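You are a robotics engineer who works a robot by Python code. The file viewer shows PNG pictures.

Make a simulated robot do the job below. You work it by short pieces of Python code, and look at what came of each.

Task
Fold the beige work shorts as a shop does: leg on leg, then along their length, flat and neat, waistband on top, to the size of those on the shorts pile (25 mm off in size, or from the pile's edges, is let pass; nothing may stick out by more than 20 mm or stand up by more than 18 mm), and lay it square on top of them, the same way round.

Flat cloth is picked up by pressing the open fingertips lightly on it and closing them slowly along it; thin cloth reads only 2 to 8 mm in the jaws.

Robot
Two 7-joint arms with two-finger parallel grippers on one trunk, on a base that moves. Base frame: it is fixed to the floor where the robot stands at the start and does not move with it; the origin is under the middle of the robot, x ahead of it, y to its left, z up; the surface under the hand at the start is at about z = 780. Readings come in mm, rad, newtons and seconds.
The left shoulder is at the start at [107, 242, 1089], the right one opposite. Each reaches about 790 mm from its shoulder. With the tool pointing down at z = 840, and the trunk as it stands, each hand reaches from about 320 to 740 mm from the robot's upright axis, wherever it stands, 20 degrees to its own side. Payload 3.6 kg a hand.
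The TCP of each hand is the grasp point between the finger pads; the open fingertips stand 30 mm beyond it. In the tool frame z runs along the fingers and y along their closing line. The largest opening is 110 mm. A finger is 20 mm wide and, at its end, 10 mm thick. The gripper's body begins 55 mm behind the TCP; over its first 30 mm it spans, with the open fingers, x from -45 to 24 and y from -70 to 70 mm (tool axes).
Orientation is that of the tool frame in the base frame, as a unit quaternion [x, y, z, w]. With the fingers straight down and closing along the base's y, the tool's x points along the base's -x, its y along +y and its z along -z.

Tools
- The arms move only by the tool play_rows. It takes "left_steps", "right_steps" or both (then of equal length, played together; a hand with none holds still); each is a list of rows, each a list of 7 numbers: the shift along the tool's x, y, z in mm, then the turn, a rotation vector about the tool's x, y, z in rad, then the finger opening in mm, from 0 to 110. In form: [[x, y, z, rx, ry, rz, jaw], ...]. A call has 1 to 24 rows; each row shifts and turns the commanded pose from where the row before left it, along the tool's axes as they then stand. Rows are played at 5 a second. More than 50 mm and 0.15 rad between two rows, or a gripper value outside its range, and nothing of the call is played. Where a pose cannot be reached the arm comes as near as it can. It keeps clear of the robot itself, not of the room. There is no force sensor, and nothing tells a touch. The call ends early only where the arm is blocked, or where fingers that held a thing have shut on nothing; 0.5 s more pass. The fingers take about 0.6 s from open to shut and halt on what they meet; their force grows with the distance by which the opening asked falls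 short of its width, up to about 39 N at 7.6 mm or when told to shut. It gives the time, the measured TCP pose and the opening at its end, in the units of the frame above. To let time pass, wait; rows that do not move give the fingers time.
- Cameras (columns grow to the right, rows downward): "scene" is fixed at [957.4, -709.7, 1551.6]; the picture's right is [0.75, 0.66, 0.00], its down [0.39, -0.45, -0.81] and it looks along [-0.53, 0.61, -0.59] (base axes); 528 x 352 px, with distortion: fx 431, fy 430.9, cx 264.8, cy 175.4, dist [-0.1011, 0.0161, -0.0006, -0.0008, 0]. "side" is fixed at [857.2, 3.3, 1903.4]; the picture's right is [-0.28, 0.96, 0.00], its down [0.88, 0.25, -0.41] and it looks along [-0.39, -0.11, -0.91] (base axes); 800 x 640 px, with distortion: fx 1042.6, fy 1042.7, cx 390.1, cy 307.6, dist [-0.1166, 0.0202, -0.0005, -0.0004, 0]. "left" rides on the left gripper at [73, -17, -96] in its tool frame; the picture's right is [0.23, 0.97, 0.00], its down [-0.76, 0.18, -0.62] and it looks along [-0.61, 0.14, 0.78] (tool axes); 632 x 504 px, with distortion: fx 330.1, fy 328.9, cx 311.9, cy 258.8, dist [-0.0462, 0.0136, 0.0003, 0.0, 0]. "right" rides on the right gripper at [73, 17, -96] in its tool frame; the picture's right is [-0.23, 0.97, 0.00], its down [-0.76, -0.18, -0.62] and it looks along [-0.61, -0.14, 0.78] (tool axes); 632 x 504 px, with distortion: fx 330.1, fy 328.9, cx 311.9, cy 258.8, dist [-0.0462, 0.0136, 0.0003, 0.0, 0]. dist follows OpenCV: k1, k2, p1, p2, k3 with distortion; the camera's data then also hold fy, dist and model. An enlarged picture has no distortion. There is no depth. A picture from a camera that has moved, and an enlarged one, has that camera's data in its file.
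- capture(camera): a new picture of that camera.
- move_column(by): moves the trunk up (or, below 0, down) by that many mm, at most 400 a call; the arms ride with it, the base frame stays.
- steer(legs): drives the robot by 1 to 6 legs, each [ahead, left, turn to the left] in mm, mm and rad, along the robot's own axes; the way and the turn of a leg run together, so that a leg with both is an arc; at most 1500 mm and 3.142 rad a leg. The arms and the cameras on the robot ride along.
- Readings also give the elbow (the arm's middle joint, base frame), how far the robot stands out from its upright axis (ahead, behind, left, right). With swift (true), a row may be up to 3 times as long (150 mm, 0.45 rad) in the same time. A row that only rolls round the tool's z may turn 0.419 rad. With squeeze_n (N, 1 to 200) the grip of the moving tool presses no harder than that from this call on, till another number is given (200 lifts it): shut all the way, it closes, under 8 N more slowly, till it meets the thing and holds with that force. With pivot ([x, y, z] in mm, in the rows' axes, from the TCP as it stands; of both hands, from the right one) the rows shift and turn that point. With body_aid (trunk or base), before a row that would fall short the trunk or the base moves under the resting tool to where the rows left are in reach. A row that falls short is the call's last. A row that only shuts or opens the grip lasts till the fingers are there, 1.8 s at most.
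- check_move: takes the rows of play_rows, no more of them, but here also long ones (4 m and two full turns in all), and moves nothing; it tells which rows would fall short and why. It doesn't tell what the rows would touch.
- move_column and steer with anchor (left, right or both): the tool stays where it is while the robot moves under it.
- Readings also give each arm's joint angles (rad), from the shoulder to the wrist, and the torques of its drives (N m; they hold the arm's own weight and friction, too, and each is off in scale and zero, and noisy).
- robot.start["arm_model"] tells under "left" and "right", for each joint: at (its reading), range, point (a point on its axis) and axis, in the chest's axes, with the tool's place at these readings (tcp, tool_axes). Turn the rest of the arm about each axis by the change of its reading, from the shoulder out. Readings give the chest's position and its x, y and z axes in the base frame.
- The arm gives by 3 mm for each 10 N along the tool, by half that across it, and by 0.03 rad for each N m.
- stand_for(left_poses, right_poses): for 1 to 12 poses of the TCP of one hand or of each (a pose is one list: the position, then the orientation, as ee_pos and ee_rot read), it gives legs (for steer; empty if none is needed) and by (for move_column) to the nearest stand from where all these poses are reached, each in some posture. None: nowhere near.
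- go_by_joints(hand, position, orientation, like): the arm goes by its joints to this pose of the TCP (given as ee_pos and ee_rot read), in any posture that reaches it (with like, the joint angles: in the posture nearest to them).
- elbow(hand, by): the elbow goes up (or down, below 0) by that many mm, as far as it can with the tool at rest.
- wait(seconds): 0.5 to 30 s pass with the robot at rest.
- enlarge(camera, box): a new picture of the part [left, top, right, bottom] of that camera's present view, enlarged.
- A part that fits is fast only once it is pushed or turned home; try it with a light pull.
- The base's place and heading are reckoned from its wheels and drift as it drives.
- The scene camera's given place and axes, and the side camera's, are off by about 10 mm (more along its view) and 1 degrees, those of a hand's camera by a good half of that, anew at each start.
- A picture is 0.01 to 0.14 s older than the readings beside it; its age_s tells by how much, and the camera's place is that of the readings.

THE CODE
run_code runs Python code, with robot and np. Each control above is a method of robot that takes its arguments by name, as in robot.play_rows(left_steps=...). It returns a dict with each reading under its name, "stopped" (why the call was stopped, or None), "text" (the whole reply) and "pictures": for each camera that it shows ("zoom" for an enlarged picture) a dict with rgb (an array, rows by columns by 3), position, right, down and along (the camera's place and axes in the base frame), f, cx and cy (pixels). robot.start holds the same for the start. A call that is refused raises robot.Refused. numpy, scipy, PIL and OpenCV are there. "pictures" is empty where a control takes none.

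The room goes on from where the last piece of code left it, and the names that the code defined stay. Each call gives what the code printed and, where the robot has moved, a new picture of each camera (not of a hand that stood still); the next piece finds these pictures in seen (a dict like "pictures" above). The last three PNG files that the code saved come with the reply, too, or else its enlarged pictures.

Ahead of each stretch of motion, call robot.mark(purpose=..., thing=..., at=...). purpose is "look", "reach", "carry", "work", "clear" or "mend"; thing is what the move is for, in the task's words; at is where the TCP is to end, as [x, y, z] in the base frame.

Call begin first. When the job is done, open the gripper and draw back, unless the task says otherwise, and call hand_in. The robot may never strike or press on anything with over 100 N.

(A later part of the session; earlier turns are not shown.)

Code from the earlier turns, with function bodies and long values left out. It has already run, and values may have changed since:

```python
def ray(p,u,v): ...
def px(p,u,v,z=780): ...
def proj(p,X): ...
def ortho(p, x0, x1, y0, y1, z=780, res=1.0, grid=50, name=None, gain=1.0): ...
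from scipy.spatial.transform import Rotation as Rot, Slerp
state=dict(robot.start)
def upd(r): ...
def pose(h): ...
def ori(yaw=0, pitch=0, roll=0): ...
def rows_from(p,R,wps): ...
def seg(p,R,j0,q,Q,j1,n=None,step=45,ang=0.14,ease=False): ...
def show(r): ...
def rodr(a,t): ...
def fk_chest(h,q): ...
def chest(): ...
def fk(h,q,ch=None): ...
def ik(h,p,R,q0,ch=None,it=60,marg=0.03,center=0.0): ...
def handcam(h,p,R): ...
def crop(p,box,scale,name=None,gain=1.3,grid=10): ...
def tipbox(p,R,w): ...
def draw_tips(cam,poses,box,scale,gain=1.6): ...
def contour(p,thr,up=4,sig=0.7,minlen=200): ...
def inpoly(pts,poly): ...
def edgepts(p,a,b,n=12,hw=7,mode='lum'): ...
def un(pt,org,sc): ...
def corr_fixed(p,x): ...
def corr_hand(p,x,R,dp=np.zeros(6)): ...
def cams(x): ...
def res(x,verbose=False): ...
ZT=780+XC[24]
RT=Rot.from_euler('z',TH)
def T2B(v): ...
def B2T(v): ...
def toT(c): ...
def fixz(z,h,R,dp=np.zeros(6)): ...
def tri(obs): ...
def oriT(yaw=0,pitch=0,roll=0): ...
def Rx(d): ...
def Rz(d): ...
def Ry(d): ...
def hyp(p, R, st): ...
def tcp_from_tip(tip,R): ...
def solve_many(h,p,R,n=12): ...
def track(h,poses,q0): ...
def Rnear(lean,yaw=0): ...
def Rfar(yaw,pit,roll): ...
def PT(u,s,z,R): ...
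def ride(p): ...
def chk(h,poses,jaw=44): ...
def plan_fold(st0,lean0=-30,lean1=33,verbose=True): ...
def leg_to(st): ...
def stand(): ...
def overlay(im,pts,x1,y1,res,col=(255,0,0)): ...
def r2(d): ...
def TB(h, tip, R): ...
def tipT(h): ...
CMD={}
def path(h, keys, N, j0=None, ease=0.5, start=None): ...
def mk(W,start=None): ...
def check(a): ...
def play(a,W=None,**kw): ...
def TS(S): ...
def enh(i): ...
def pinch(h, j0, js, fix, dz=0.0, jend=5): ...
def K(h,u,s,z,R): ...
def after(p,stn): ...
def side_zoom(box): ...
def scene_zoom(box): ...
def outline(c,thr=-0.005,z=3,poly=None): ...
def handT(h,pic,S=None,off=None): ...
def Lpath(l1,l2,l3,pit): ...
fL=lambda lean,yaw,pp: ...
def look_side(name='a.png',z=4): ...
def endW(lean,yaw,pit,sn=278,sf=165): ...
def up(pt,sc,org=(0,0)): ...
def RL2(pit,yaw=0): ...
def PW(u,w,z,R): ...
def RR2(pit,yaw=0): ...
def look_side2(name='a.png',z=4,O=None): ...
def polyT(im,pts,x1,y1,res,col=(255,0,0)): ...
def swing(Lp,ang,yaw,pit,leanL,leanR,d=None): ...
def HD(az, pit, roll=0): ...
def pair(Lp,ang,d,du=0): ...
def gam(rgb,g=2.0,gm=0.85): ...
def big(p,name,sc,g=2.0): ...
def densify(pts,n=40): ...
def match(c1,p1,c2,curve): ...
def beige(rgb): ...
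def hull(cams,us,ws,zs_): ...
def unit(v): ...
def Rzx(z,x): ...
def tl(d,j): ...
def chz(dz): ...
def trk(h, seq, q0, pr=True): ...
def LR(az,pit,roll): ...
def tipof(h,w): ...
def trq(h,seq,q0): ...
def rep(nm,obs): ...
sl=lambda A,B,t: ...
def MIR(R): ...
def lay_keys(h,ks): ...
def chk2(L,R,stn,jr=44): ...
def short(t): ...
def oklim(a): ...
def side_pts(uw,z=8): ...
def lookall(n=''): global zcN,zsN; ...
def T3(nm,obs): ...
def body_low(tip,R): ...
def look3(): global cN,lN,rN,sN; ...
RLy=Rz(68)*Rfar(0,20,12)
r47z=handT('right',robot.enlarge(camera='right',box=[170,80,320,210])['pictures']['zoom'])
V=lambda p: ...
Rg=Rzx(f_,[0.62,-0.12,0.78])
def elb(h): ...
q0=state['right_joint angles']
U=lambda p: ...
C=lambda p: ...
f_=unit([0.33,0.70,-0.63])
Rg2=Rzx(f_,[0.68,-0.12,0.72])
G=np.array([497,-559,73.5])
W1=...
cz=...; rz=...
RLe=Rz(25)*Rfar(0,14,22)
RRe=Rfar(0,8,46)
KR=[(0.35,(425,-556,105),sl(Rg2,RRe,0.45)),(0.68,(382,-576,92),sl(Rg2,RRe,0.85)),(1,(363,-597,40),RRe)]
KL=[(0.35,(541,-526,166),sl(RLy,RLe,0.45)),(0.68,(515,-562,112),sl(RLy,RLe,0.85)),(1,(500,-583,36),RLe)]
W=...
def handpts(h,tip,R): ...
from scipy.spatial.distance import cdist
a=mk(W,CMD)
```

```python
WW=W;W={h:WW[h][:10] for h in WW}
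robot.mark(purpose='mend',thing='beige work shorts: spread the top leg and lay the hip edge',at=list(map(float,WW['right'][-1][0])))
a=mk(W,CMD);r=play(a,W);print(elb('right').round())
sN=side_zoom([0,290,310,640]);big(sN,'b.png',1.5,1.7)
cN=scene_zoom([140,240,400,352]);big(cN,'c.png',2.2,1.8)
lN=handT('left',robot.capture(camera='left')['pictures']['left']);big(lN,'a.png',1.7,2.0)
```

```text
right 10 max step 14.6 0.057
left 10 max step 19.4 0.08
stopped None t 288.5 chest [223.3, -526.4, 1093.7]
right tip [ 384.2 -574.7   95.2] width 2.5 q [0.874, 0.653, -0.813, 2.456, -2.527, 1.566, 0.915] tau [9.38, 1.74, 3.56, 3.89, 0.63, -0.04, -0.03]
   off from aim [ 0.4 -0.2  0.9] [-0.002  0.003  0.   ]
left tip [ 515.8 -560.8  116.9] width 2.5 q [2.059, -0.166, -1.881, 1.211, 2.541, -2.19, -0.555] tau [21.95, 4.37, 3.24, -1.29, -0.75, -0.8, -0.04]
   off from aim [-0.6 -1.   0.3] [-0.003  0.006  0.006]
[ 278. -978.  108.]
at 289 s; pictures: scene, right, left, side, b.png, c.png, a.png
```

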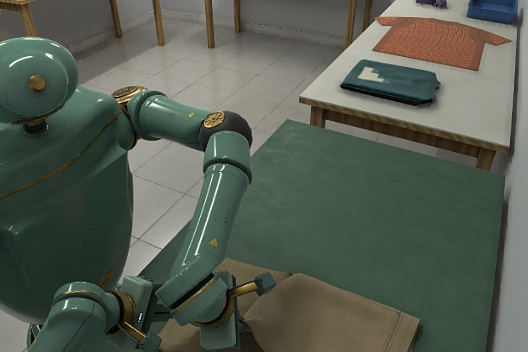

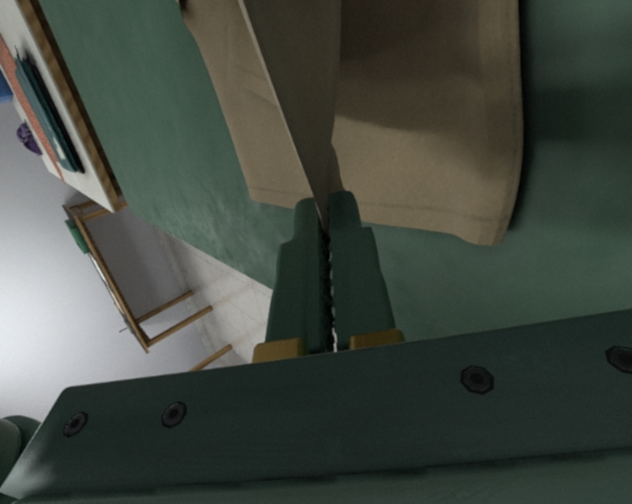

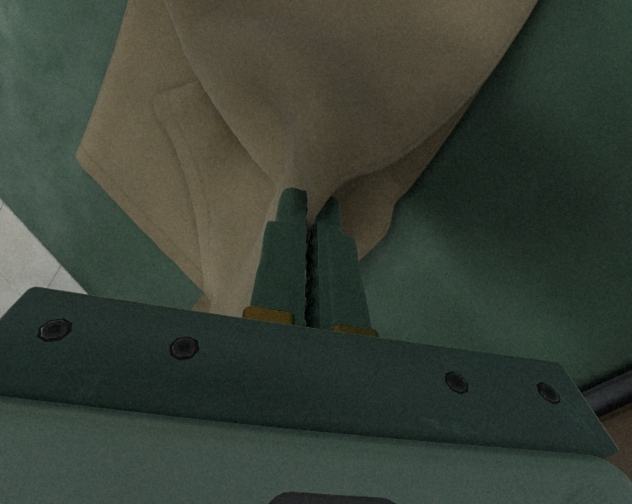

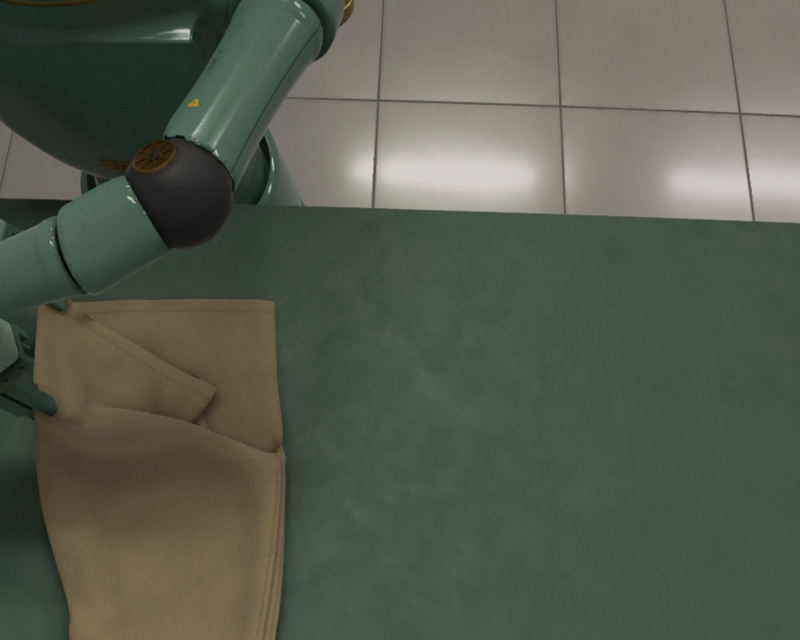

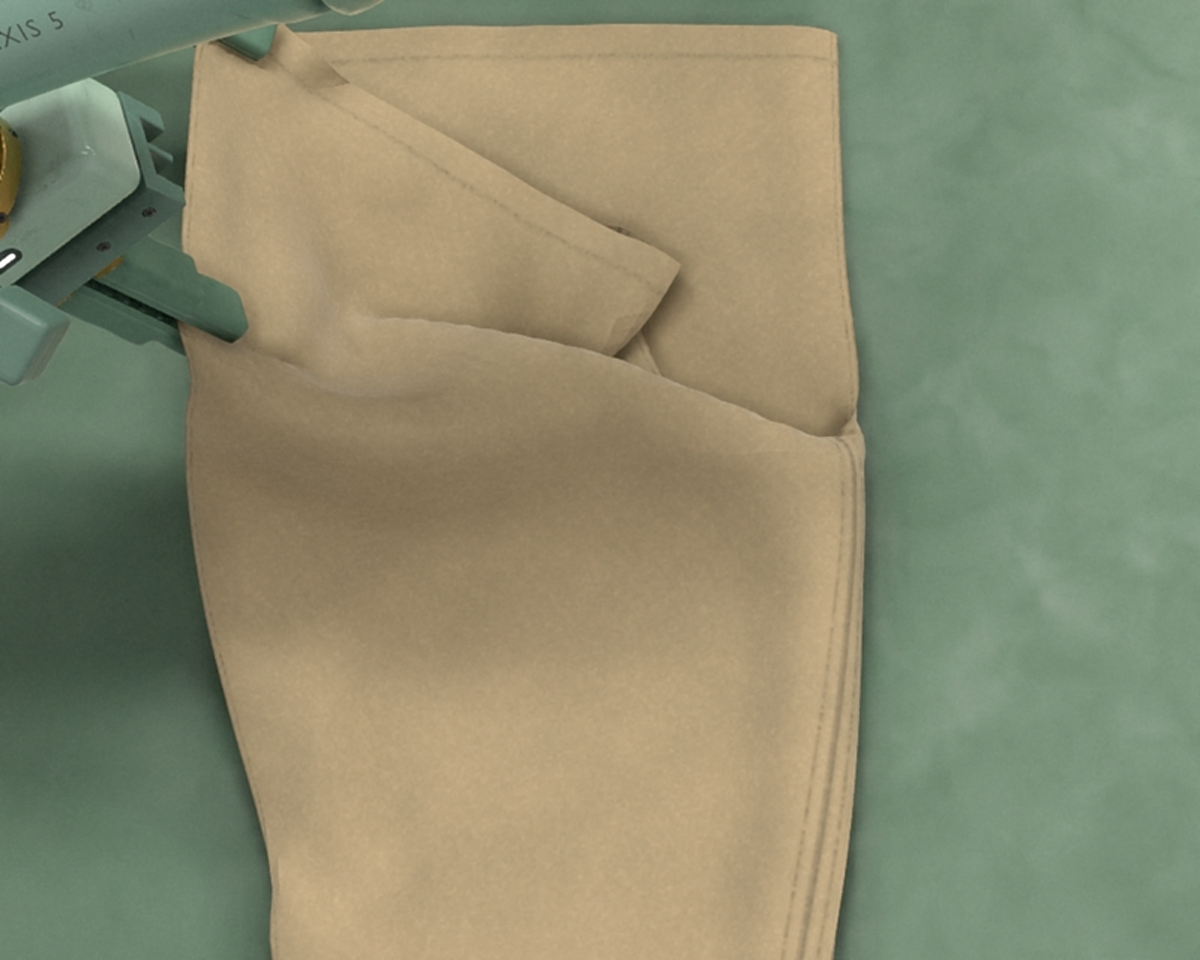

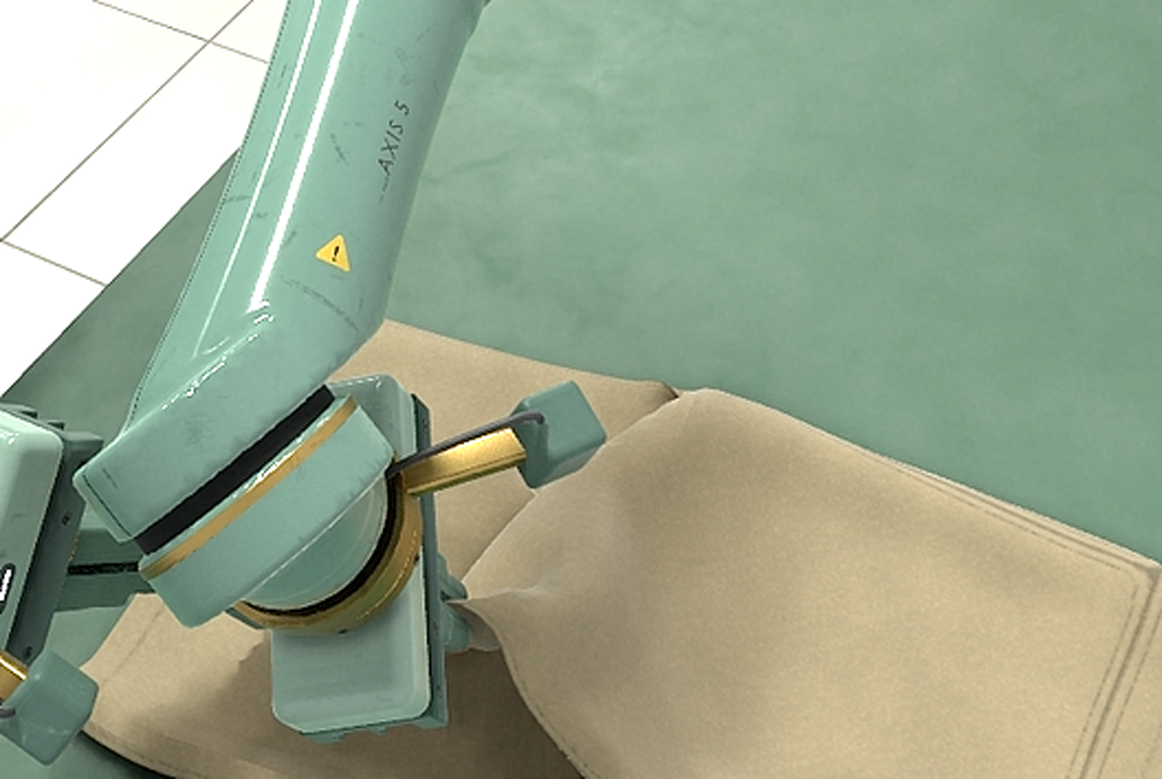

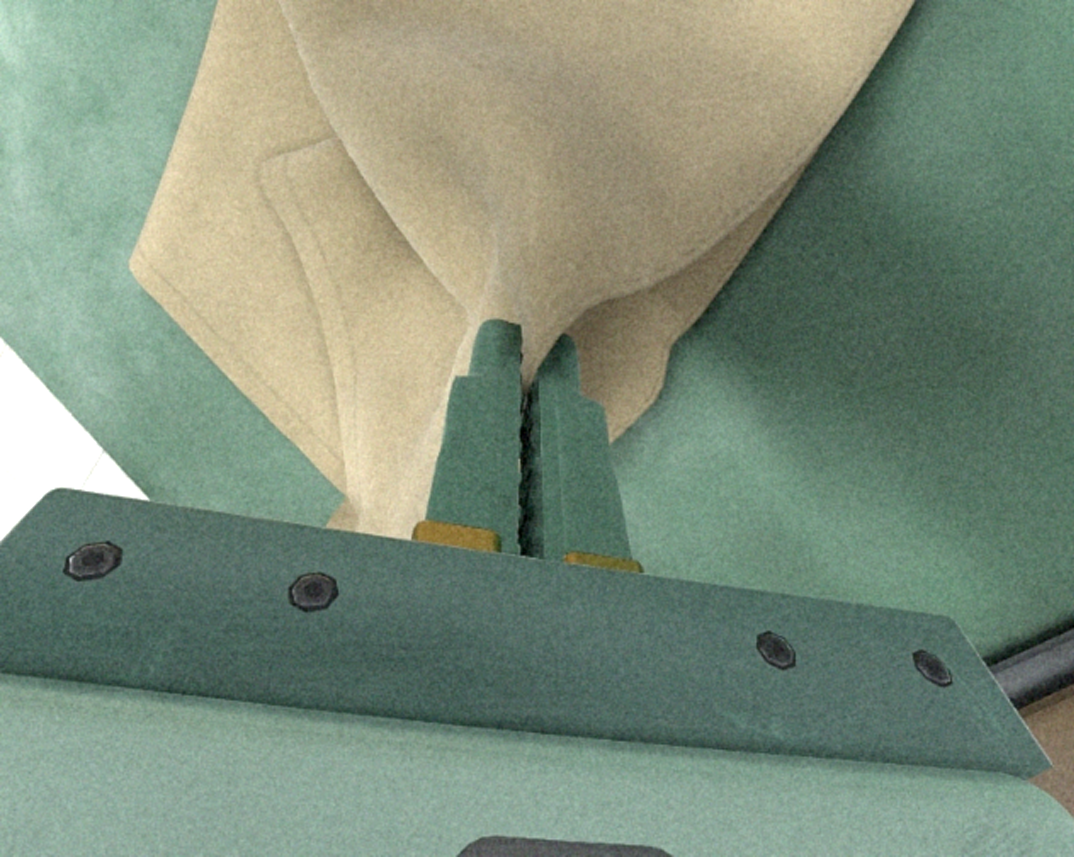

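```python
RLe=Rz(20)*Rfar(0,13,30);RRe=Rfar(0,10,48)
KR=[(0.5,(375,-584,70),Rfar(0,9,47)),(1,(368,-591,48),RRe)]
KL=[(0.5,(505,-572,70),Rz(24)*Rfar(0,14,26)),(1,(499,-579,22),RLe)]
trk('right',[(str(t),p,R,0) for t,p,R in KR],state['right_joint angles'])
trk('left',[(str(t),p,R,0) for t,p,R in KL],state['left_joint angles'])
W={'right':path('right',[(t,*TB('right',p,R),0) for t,p,R in KR],8,j0=0,start=CMD['right'],ease=0.5),'left':path('left',[(t,*TB('left',p,R),0) for t,p,R in KL],8,j0=0,start=CMD['left'],ease=0.5)}
gaps=[]
for wr,wl in list(zip(W['right'],W['left']))[1::2]:
    a_,b_=tipof('right',wr),tipof('left',wl)
    d=cdist(handpts('right',a_,RT.inv()*wr[1]),handpts('left',b_,RT.inv()*wl[1])).min();gaps.append(d)
    print(a_.round(),b_.round(),'chord',np.linalg.norm(a_-b_).round(),'gap',d.round())
a=mk(W,CMD)
if oklim(a) and check(a) and min(gaps)>25:
    r=play(a,W);print(elb('right').round())
    sN=side_zoom([0,290,310,640]);big(sN,'b.png',1.5,1.7)
    cN=scene_zoom([140,240,400,352]);big(cN,'c.png',2.2,1.8)
    lN=handT('left',robot.capture(camera='left')['pictures']['left']);big(lN,'a.png',1.7,2.0)
```

```text
0.5      [ 0.77  0.72 -0.82  2.46 -2.5   1.44  0.97] err 0 0.0 worst 0 0.0 elbow [ 250. -996.  102.] wrist [ 343. -748.  220.]
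1        [ 0.69  0.78 -0.84  2.46 -2.51  1.31  0.98] err 0 0.0 worst 0 0.0 elbow [  227. -1011.   102.] wrist [ 332. -758.  194.]
0.5      [ 1.92 -0.24 -1.87  1.15  2.45 -2.26 -0.62] err 0 0.0 worst 0 0.0 elbow [ 402. -422.  327.] wrist [ 493. -688.  261.]
1        [ 1.77 -0.31 -1.88  1.03  2.35 -2.31 -0.67] err 0 0.0 worst 0 0.0 elbow [ 393. -443.  283.] wrist [ 488. -706.  207.]
[ 380. -578.   85.] [ 512. -565.   98.] chord 133.0 gap 39.0
[ 375. -584.   70.] [ 505. -572.   70.] chord 131.0 gap 36.0
[ 371. -588.   57.] [ 501. -577.   41.] chord 132.0 gap 35.0
[ 368. -591.   48.] [ 499. -579.   22.] chord 134.0 gap 28.0
right 8 max step 8.6 0.028
left 8 max step 16.0 0.05
every row is in reach
stopped None t 290.7 chest [223.2, -526.7, 1093.9]
right tip [ 368.7 -592.2   48.3] width 2.5 q [0.635, 0.742, -0.773, 2.464, -2.539, 1.389, 0.916] tau [7.77, 2.01, 2.72, 5.91, 1.05, -0.02, -0.04]
   off from aim [ 0.7 -1.   0.5] [-0.008  0.003 -0.004]
left tip [ 496.9 -580.9   23.2] width 2.5 q [1.813, -0.335, -1.958, 1.021, 2.405, -2.238, -0.724] tau [21.02, 2.48, 1.88, -1.33, -1.06, -1.2, -0.15]
   off from aim [-1.8 -2.   1.2] [0.002 0.01  0.005]
[  220. -1002.    90.]
at 291 s; pictures: scene, right, left, side, b.png, c.png, a.png
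```

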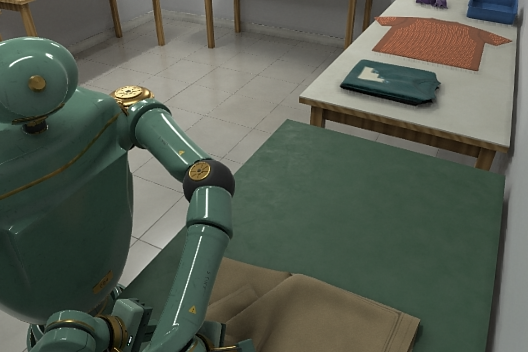

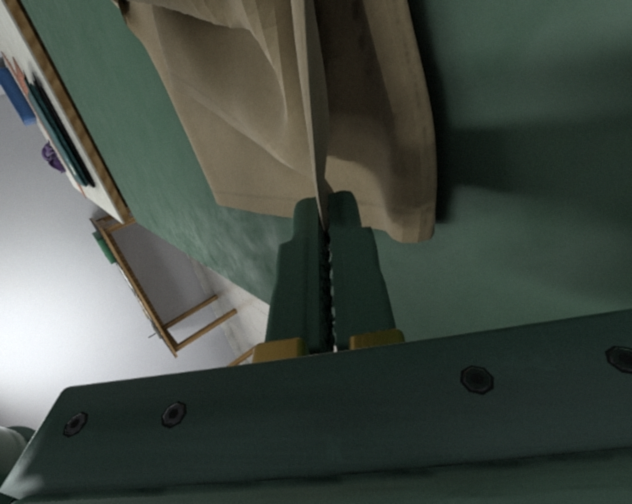

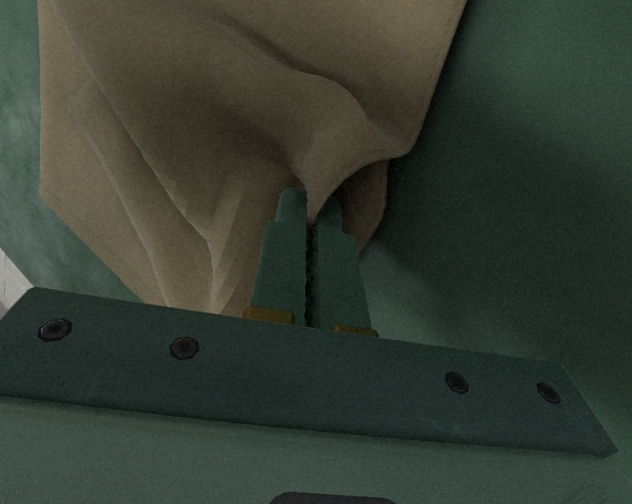

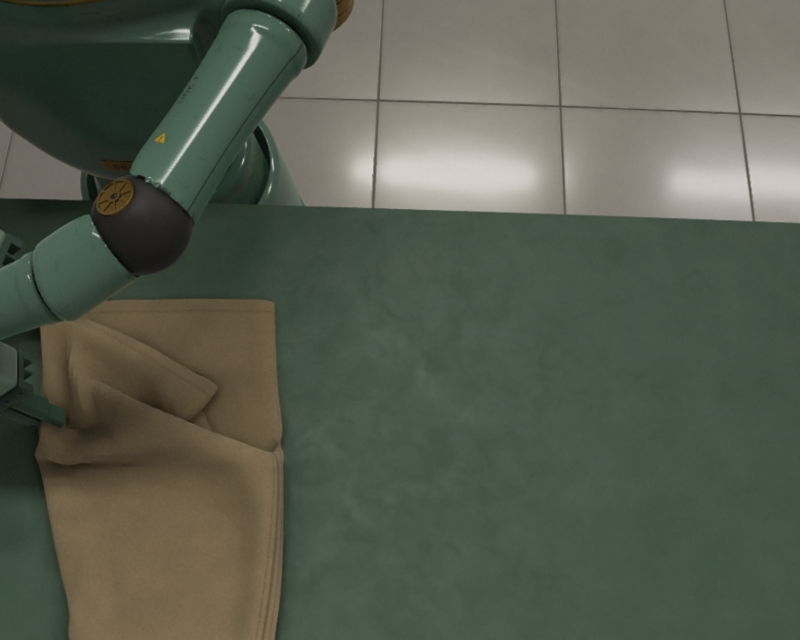

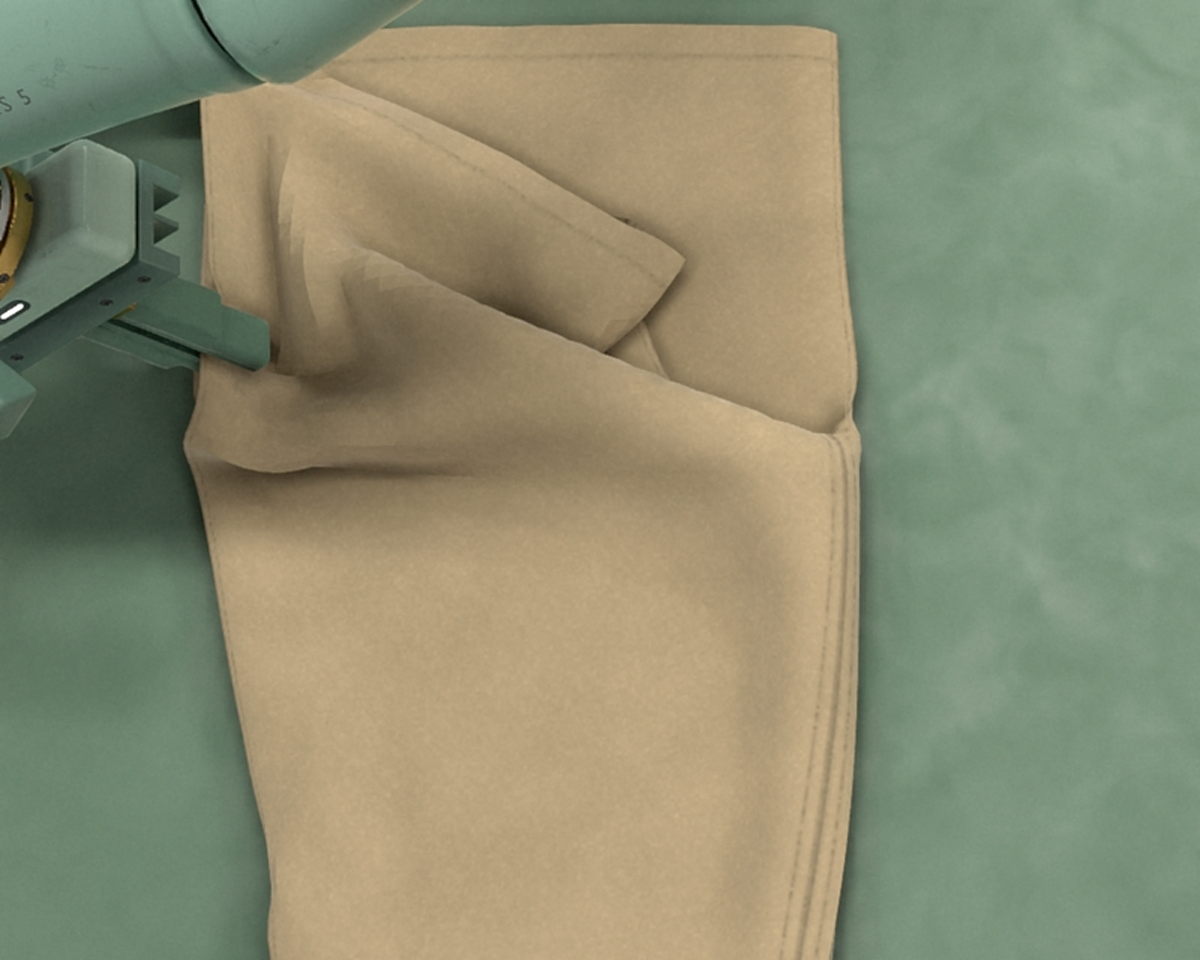

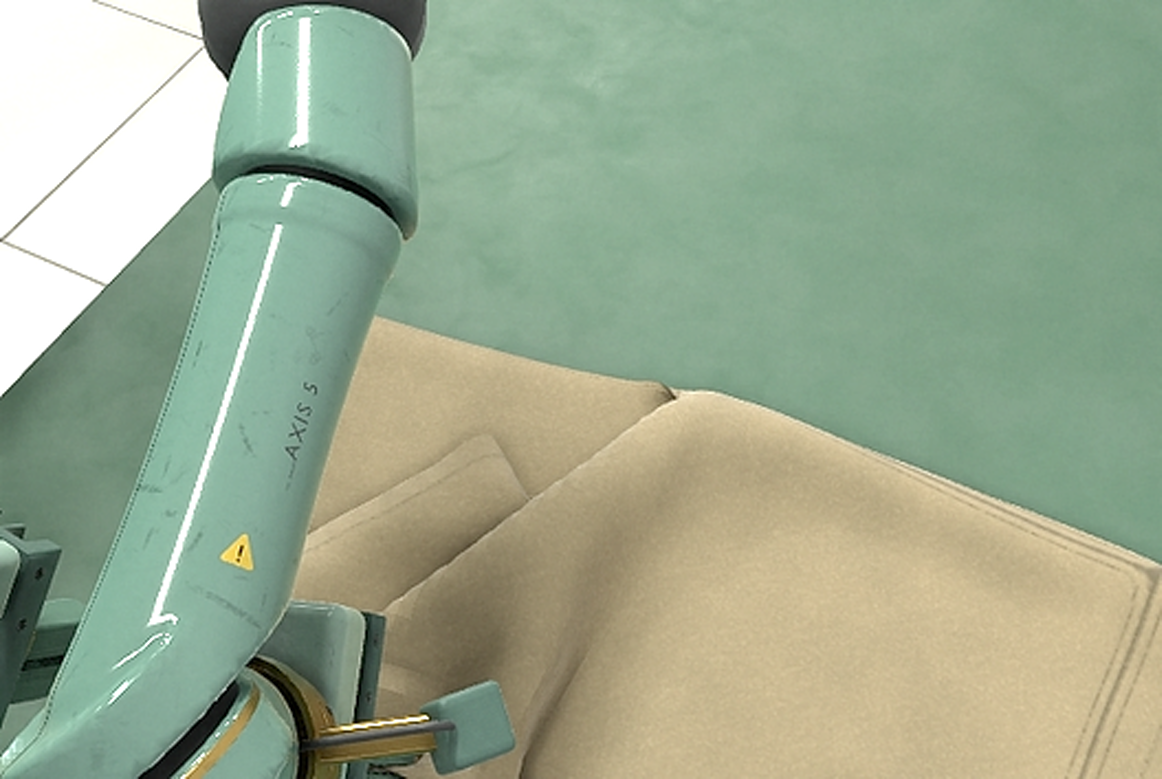

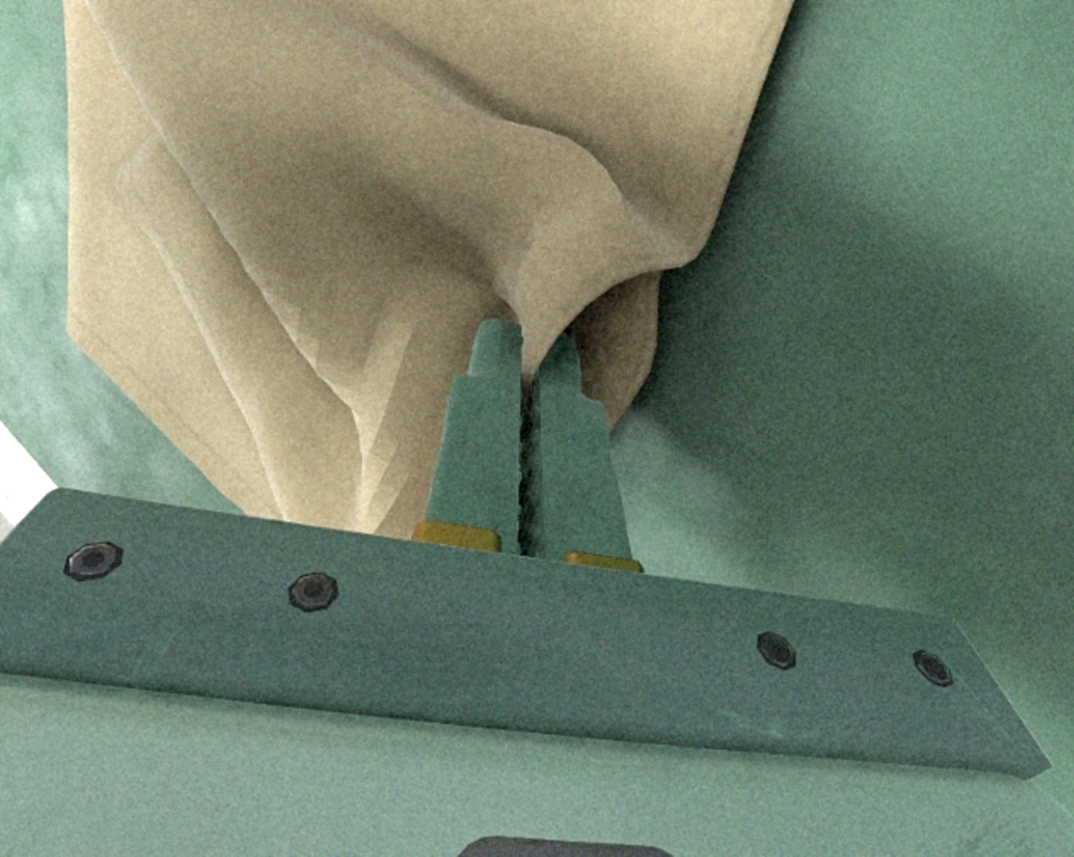

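```python
RLe2=Rz(22)*Rfar(0,11,28);RRe2=Rfar(0,17,47)
WL1=path('left',[(1,*TB('left',(482,-582,21),RLe2),0)],3,j0=0,start=CMD['left'])
WR1=path('right',[(1,*TB('right',(362,-592,52),RRe2),0)],3,j0=0,start=CMD['right'])
WL2=path('left',[(0.3,*TB('left',(485,-588,30),RLe2),24),(0.6,*TB('left',(493,-602,44),Rz(22)*Rfar(0,11,25)),42),(1,*TB('left',(505,-598,100),Rz(18)*Rfar(0,12,12)),42)],8,j0=4,start=WL1[-1][:2],ease=0.2)
W={'left':WL1+WL2,'right':WR1+[WR1[-1]]*len(WL2)}
gaps=[]
for wr,wl in list(zip(W['right'],W['left'])):
    a_,b_=tipof('right',wr),tipof('left',wl);Rl=RT.inv()*wl[1]
    D=cdist(handpts('right',a_,RT.inv()*wr[1]),handpts('left',b_,Rl));d=D.min();gaps.append(d)
    print(a_.round(),b_.round(),'chord',np.linalg.norm(a_-b_).round(),'gap',d.round(),np.unravel_index(D.argmin(),D.shape),'lower pad tip',(b_+Rl.apply([0,wl[2]/2,0])).round())
trk('right',[('a',(362,-592,52),RRe2,0)],state['right_joint angles'])
a=mk(W,CMD);print(oklim(a),check(a))
```

```text
[ 366. -591.   49.] [ 494. -580.   22.] chord 131.0 gap 30.0 (np.int64(89), np.int64(118)) lower pad tip [ 494. -580.   22.]
[ 364. -592.   51.] [ 487. -581.   21.] chord 127.0 gap 34.0 (np.int64(89), np.int64(118)) lower pad tip [ 487. -581.   21.]
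[ 362. -592.   52.] [ 482. -582.   21.] chord 124.0 gap 38.0 (np.int64(89), np.int64(118)) lower pad tip [ 482. -582.   21.]
[ 362. -592.   52.] [ 483. -583.   24.] chord 124.0 gap 38.0 (np.int64(89), np.int64(118)) lower pad tip [ 485. -588.   22.]
[ 362. -592.   52.] [ 484. -586.   28.] chord 124.0 gap 40.0 (np.int64(89), np.int64(118)) lower pad tip [ 487. -594.   23.]
[ 362. -592.   52.] [ 486. -591.   32.] chord 126.0 gap 42.0 (np.int64(89), np.int64(118)) lower pad tip [ 491. -602.   25.]
[ 362. -592.   52.] [ 490. -598.   37.] chord 129.0 gap 43.0 (np.int64(89), np.int64(117)) lower pad tip [ 496. -613.   29.]
[ 362. -592.   52.] [ 494. -603.   48.] chord 133.0 gap 47.0 (np.int64(89), np.int64(117)) lower pad tip [ 501. -621.   39.]
[ 362. -592.   52.] [ 498. -603.   64.] chord 137.0 gap 51.0 (np.int64(89), np.int64(14)) lower pad tip [ 505. -622.   56.]
[ 362. -592.   52.] [ 502. -601.   82.] chord 143.0 gap 56.0 (np.int64(89), np.int64(16)) lower pad tip [ 509. -620.   76.]
[ 362. -592.   52.] [ 505. -598.  100.] chord 151.0 gap 63.0 (np.int64(89), np.int64(15)) lower pad tip [ 511. -618.   96.]
a        [ 0.71  0.79 -0.93  2.48 -2.68  1.26  1.1 ] err 18 0.03 worst 18 0.03 elbow [  230. -1011.   104.] wrist [ 320. -749.  188.]
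left 11 max step 19.8 0.08
right 11 max step 4.3 0.051
right hand would fall short: row 2, 3 (row 2: joint 4 at its end (1 is at the shoulder); short by 4.0 mm and 0.035 rad; the last pose is in reach with the trunk moved by 50.0 mm; with body_aid the robot looks for a place from which the rows are in reach)
True False
at 291 s; pictures: scene, side
```

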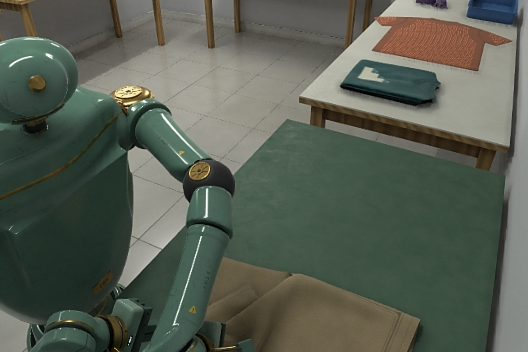

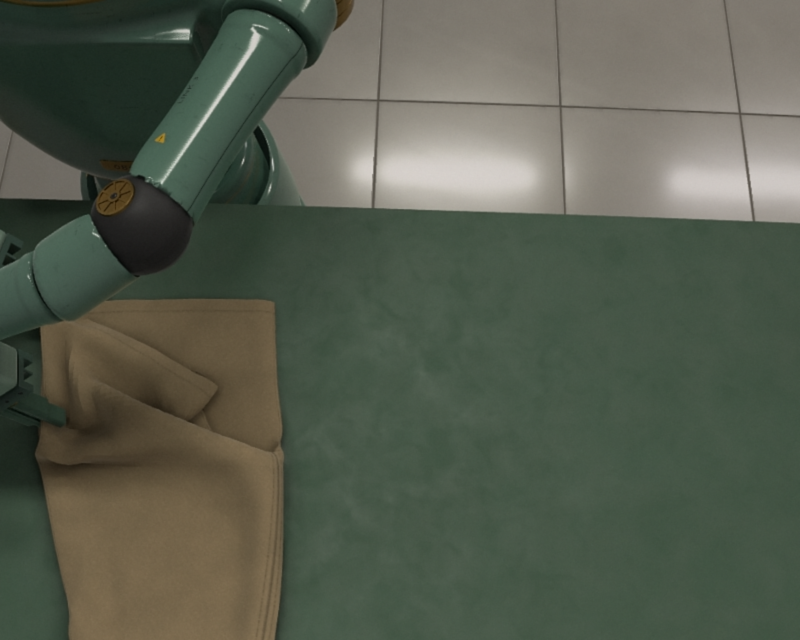

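```python
RLe2=Rz(23)*Rfar(0,9,26)
WL1=path('left',[(1,*TB('left',(483,-582,21),RLe2),0)],3,j0=0,start=CMD['left'])
WL2=path('left',[(0.3,*TB('left',(486,-588,30),RLe2),24),(0.6,*TB('left',(494,-602,44),Rz(22)*Rfar(0,10,24)),42),(1,*TB('left',(505,-598,100),Rz(18)*Rfar(0,12,12)),42)],8,j0=4,start=WL1[-1][:2],ease=0.2)
W={'left':WL1+WL2}
gaps=[]
for wl in W['left']:
    b_=tipof('left',wl);Rl=RT.inv()*wl[1]
    gaps.append(cdist(handpts('right',tipT('right'),RT.inv()*pose('right')[1]),handpts('left',b_,Rl)).min())
print(np.round(gaps))
a=mk(W,CMD)
robot.mark(purpose='mend',thing='beige work shorts: lay the hip edge and let go',at=list(map(float,W['left'][-1][0])))
if oklim(a) and check(a) and min(gaps)>22:
    r=play(a,W);print(state['right_joint torques'])
    sN=side_zoom([0,290,310,640]);big(sN,'b.png',1.5,1.7)
    cN=scene_zoom([140,240,400,352]);big(cN,'c.png',2.2,1.8)
    lN=handT('left',robot.capture(camera='left')['pictures']['left']);big(lN,'a.png',1.7,2.0)
```

```text
[30. 32. 33. 34. 33. 32. 30. 28. 32. 36. 42.]
left 11 max step 19.6 0.076
every row is in reach
stopped None t 294.2 chest [223.2, -526.5, 1093.9]
left tip [ 505.4 -598.   100.2] width 41.9 q [1.958, -0.106, -1.731, 1.367, 2.271, -2.058, -0.709] tau [19.98, 1.12, 4.34, 0.18, -0.21, -0.34, -0.13]
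   off from aim [0.4 0.  0.2] [-0.001 -0.     0.   ]
[8.37, 2.74, 3.88, 3.66, 0.12, -0.58, -0.05]
at 294 s; pictures: scene, left, side, b.png, c.png, a.png
```

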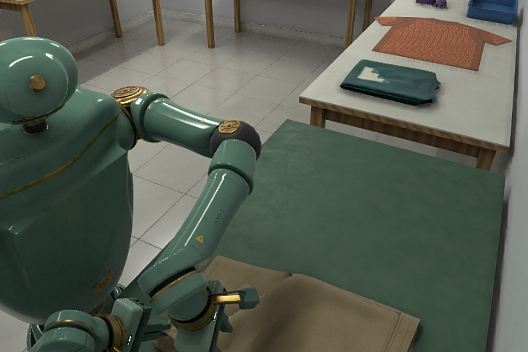

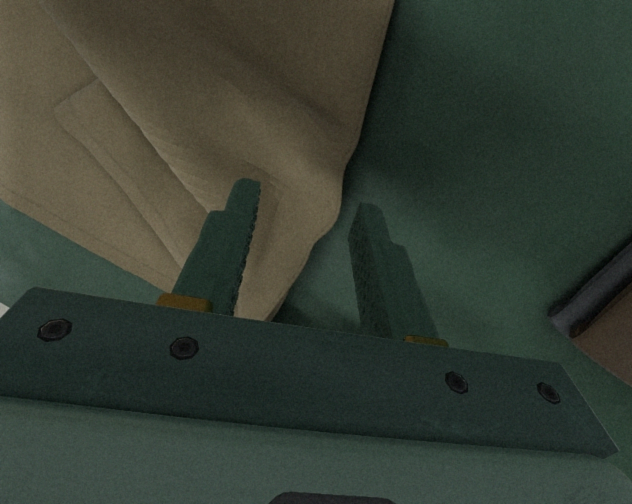

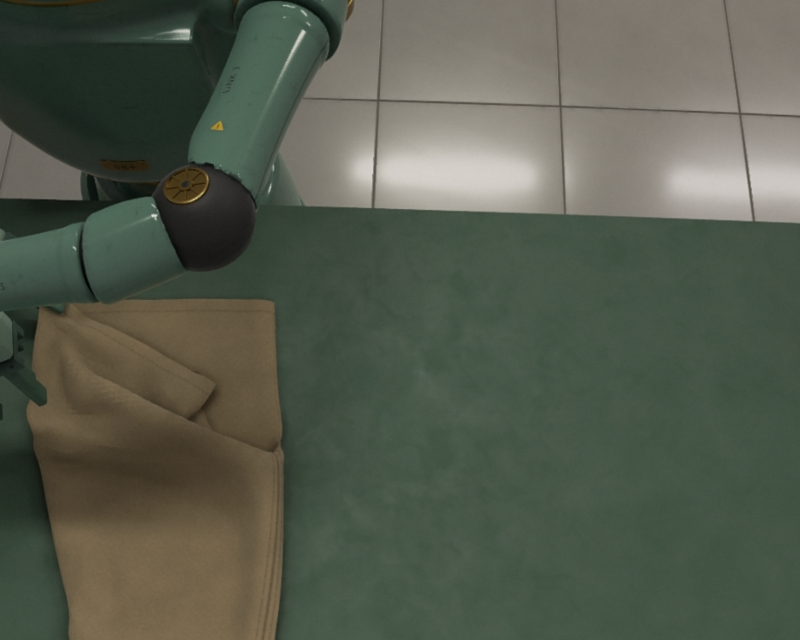

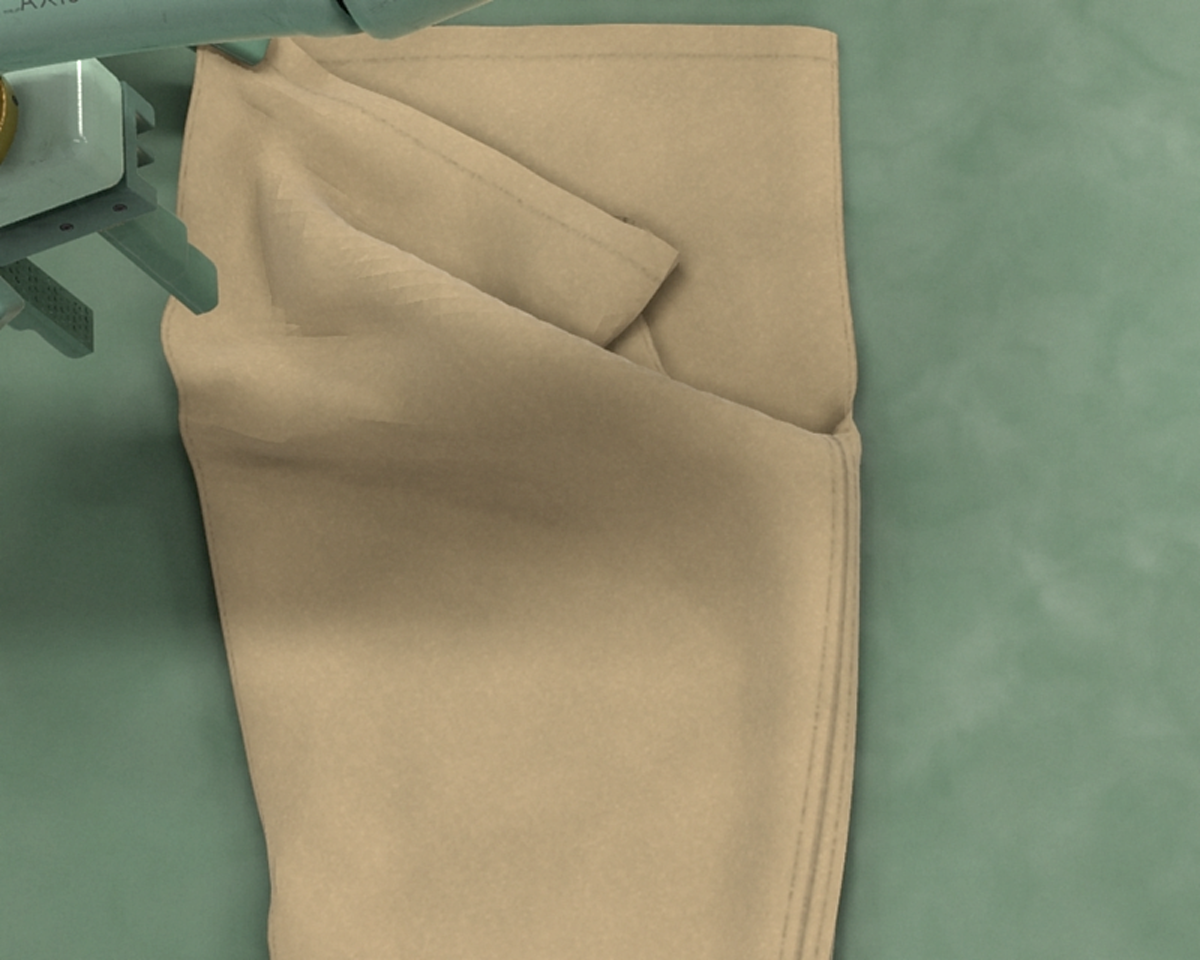

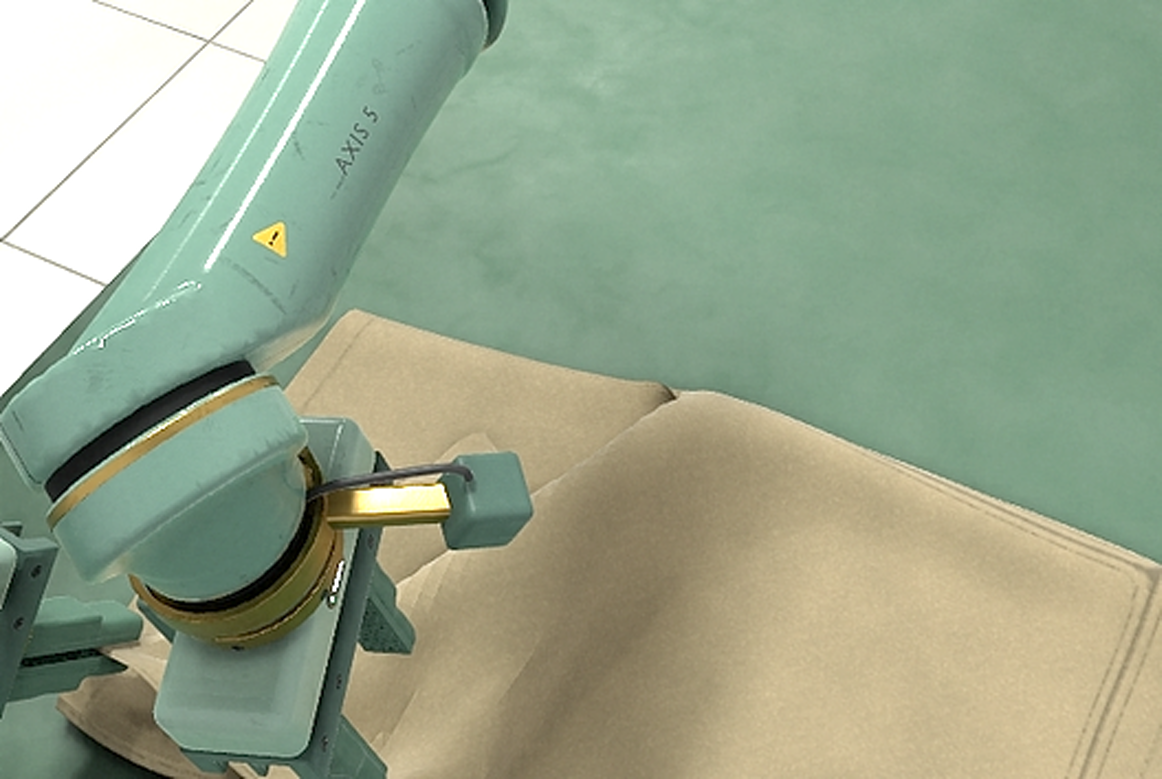

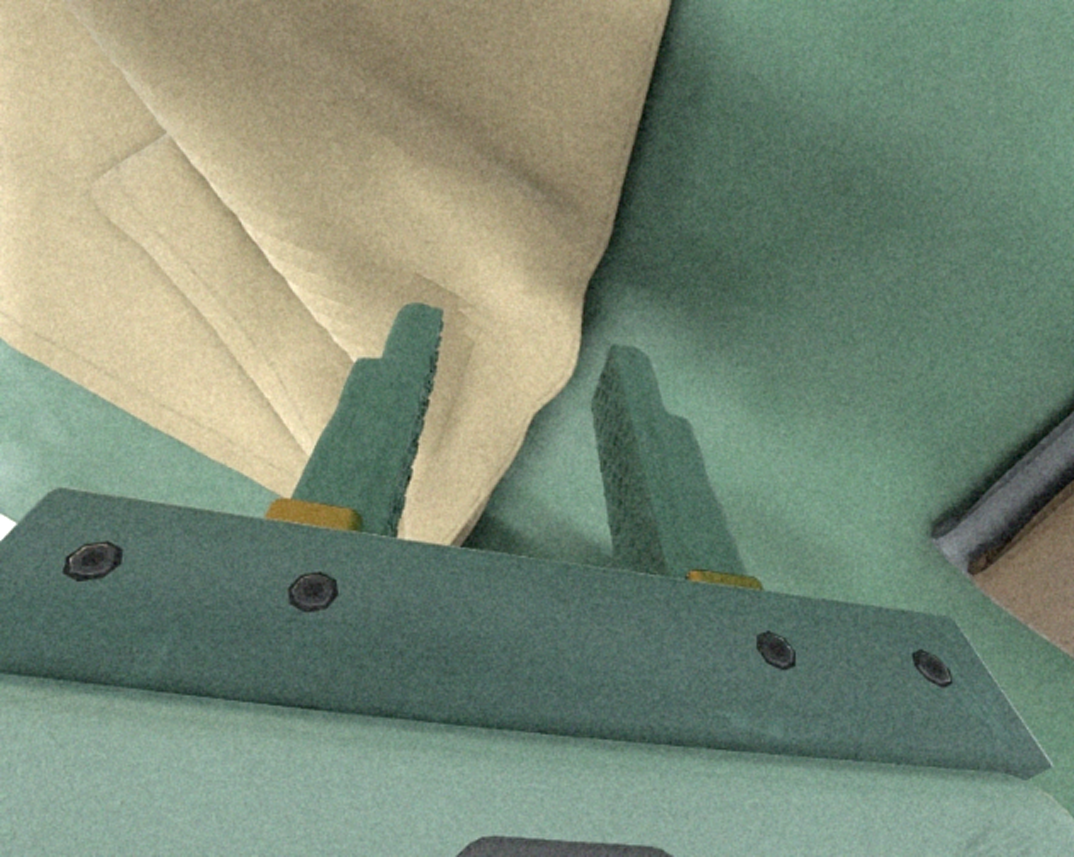

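```python
def trs(h,seq,q0,pr=True):
    # seq: (name,tip,R,stand)
    q=np.array(q0,float);a,b,_,_=fk(h,q);prev=(a,Rot.from_matrix(b));out=[]
    for nm,tip,R,stn in seq:
        pb,Rb=TB(h,tip,R);p,Rb=hyp(B2T(pb),RT.inv()*Rb,stn);worst=0
        for a,b,_ in seg(prev[0],prev[1],0,p,Rb,0):
            q,e1,e2,pts=ik(h,a,b,q,center=0.1,it=25);worst=max(worst,e1+300*e2)
        prev=(p,Rb);out.append(q.copy())
        s0=stand();cv=lambda X:(Rz(stn[2]-s0[2]).apply(B2T(X)-[s0[0],s0[1],0])+[stn[0],stn[1],-ZT]).round()
        if pr: print('%-7s'%nm,q.round(2),'worst',round(worst),'elbow',cv(pts[3]),'wrist',cv(pts[5]))
    return out
S0=tuple(stand())
Raz=lambda az,tilt,pit=0: Rz(90+az)*Rfar(0,pit,-tilt)
for stn in (S0,(-95,-568,0),(-95,-610,0),(-120,-590,0)):
    print(stn)
    for az0,az1 in((-45,-25),(-70,-55)):
        trs('left',[('up',(480,-480,130),Rz(25)*Rfar(0,8,-10),stn),('pre',(385,-410,50),Raz(az0,48),stn),('g',(432,-455,30),Raz(az0,48),stn),('end',(355,-435,18),Raz(az1,42),stn)],state['left_joint angles'])
    trs('right',[('up',(385,-585,85),Rfar(0,0,46),stn),('end',(360,-598,18),Rfar(0,-12,44),stn)],state['right_joint angles'])
s48=side_zoom([60,290,300,480]);big(s48,'a.png',1.5,1.6)
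c48=scene_zoom([170,250,300,330]);big(c48,'c.png',2.2,1.8)
r48=handT('right',robot.capture(camera='right')['pictures']['right']);big(r48,'b.png',1.8,2.0)
```

```text
(np.float64(1.1), np.float64(-568.1), np.float64(0.1))
up      [ 1.92  0.55 -1.56  2.05  2.04 -1.78 -0.64] worst 0 elbow [ 384. -183.  336.] wrist [ 435. -468.  344.]
pre     [ 0.93  1.27 -1.24  2.48  0.82 -0.78 -0.78] worst 63 elbow [186. -33. 221.] wrist [ 312. -288.  172.]
g       [ 0.88  1.   -1.15  2.48  0.79 -1.15 -0.58] worst 33 elbow [226. -74. 161.] wrist [ 316. -349.  176.]
end     [ 0.04  0.32 -0.56  2.48  0.52 -1.72 -0.81] worst 73 elbow [  66. -242.    7.] wrist [ 266. -406.  135.]
up      [ 1.92  0.55 -1.56  2.05  2.04 -1.78 -0.64] worst 0 elbow [ 384. -183.  336.] wrist [ 435. -468.  344.]
pre     [ 1.12  1.36 -1.32  2.46  1.47 -0.68 -1.59] worst 0 elbow [179. -24. 253.] wrist [ 328. -266.  196.]
g       [ 1.13  1.1  -1.31  2.29  1.39 -0.78 -1.46] worst 0 elbow [238. -58. 207.] wrist [ 375. -311.  176.]
end     [ 0.83  1.15 -1.18  2.48  0.97 -0.96 -0.95] worst 51 elbow [197. -50. 185.] wrist [ 306. -316.  159.]
up      [ 0.93  0.71 -0.84  2.32 -2.22  1.48  0.85] worst 0 elbow [ 282. -994.  126.] wrist [ 387. -749.  239.]
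end     [ 0.91  0.76 -0.99  2.17 -2.04  1.42  0.62] worst 0 elbow [  270. -1003.   125.] wrist [ 408. -753.  174.]
(-95, -568, 0)
up      [ 1.84  0.45 -1.48  1.64  2.02 -1.81 -0.94] worst 0 elbow [ 302. -213.  316.] wrist [ 435. -468.  344.]
pre     [ 1.13  1.15 -1.26  2.36  0.99 -0.91 -0.77] worst 0 elbow [132. -49. 218.] wrist [ 268. -304.  196.]
g       [ 1.15  0.91 -1.26  2.16  0.98 -0.97 -0.77] worst 0 elbow [181. -92. 183.] wrist [ 315. -349.  176.]
end     [ 0.98  0.88 -1.25  2.47  0.83 -1.6  -0.06] worst 0 elbow [ 163. -100.  150.] wrist [ 221. -382.  181.]
up      [ 1.84  0.45 -1.48  1.64  2.02 -1.81 -0.94] worst 0 elbow [ 302. -213.  316.] wrist [ 435. -468.  344.]
pre     [ 1.1   1.13 -1.12  2.13  1.77 -0.88 -1.78] worst 0 elbow [134. -51. 214.] wrist [ 328. -266.  196.]
g       [ 1.14  0.9  -1.14  1.94  1.69 -0.93 -1.73] worst 0 elbow [183. -95. 182.] wrist [ 375. -311.  176.]
end     [ 1.02  1.05 -1.18  2.34  1.16 -1.03 -0.99] worst 0 elbow [140. -65. 187.] wrist [ 270. -324.  181.]
up      [ 1.11  0.63 -0.9   1.95 -2.06  1.46  0.62] worst 0 elbow [ 225. -972.  149.] wrist [ 387. -749.  239.]
end     [ 1.11  0.64 -1.05  1.79 -1.89  1.47  0.39] worst 0 elbow [ 222. -973.  145.] wrist [ 408. -753.  174.]
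(-95, -610, 0)
up      [ 1.83  0.57 -1.48  1.7   2.02 -1.81 -1.  ] worst 0 elbow [ 287. -221.  314.] wrist [ 435. -468.  344.]
pre     [ 1.12  1.29 -1.24  2.34  1.08 -0.76 -0.96] worst 0 elbow [100. -73. 242.] wrist [ 269. -304.  196.]
g       [ 1.13  1.04 -1.24  2.17  1.06 -0.86 -0.91] worst 0 elbow [ 155. -109.  200.] wrist [ 315. -349.  176.]
end     [ 0.94  1.05 -1.19  2.48  0.81 -1.41 -0.18] worst 4 elbow [ 130. -108.  176.] wrist [ 224. -382.  179.]
up      [ 1.83  0.57 -1.48  1.7   2.02 -1.81 -1.  ] worst 0 elbow [ 287. -221.  314.] wrist [ 435. -468.  344.]
pre     [ 1.08  1.24 -1.1   2.09  1.95 -0.86 -1.99] worst 0 elbow [110. -78. 232.] wrist [ 328. -266.  196.]
g       [ 1.11  1.   -1.11  1.92  1.83 -0.92 -1.89] worst 0 elbow [ 162. -116.  194.] wrist [ 375. -311.  176.]
end     [ 1.    1.2  -1.16  2.32  1.25 -0.9  -1.17] worst 0 elbow [111. -84. 214.] wrist [ 270. -324.  181.]
up      [ 1.15  0.52 -0.95  1.91 -2.14  1.45  0.7 ] worst 0 elbow [ 244. -982.  145.] wrist [ 387. -749.  239.]
end     [ 1.14  0.54 -1.09  1.75 -1.94  1.44  0.47] worst 0 elbow [ 239. -986.  141.] wrist [ 408. -753.  174.]
(-120, -590, 0)
up      [ 1.82  0.47 -1.46  1.55  2.01 -1.82 -1.04] worst 0 elbow [ 275. -229.  311.] wrist [ 435. -468.  344.]
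pre     [ 1.13  1.17 -1.21  2.27  1.12 -0.84 -0.94] worst 0 elbow [103. -68. 222.] wrist [ 269. -304.  196.]
g       [ 1.15  0.94 -1.22  2.07  1.09 -0.91 -0.93] worst 0 elbow [ 152. -110.  187.] wrist [ 315. -349.  176.]
end     [ 0.99  0.94 -1.2   2.41  0.86 -1.46 -0.18] worst 0 elbow [ 129. -108.  163.] wrist [ 221. -382.  181.]
up      [ 1.82  0.47 -1.46  1.55  2.01 -1.82 -1.04] worst 0 elbow [ 275. -229.  311.] wrist [ 435. -468.  344.]
pre     [ 1.09  1.12 -1.06  2.02  1.9  -0.93 -1.91] worst 0 elbow [111. -75. 212.] wrist [ 328. -266.  196.]
g       [ 1.12  0.89 -1.08  1.82  1.82 -0.99 -1.86] worst 0 elbow [ 159. -119.  179.] wrist [ 375. -311.  176.]
end     [ 1.02  1.08 -1.13  2.25  1.28 -0.98 -1.15] worst 0 elbow [111. -82. 194.] wrist [ 270. -324.  181.]
up      [ 1.19  0.56 -0.96  1.82 -2.04  1.43  0.61] worst 0 elbow [ 221. -972.  158.] wrist [ 387. -749.  239.]
end     [ 1.18  0.56 -1.1   1.66 -1.87  1.46  0.37] worst 0 elbow [ 218. -971.  152.] wrist [ 408. -753.  174.]
at 294 s; pictures: a.png, c.png, b.png
```

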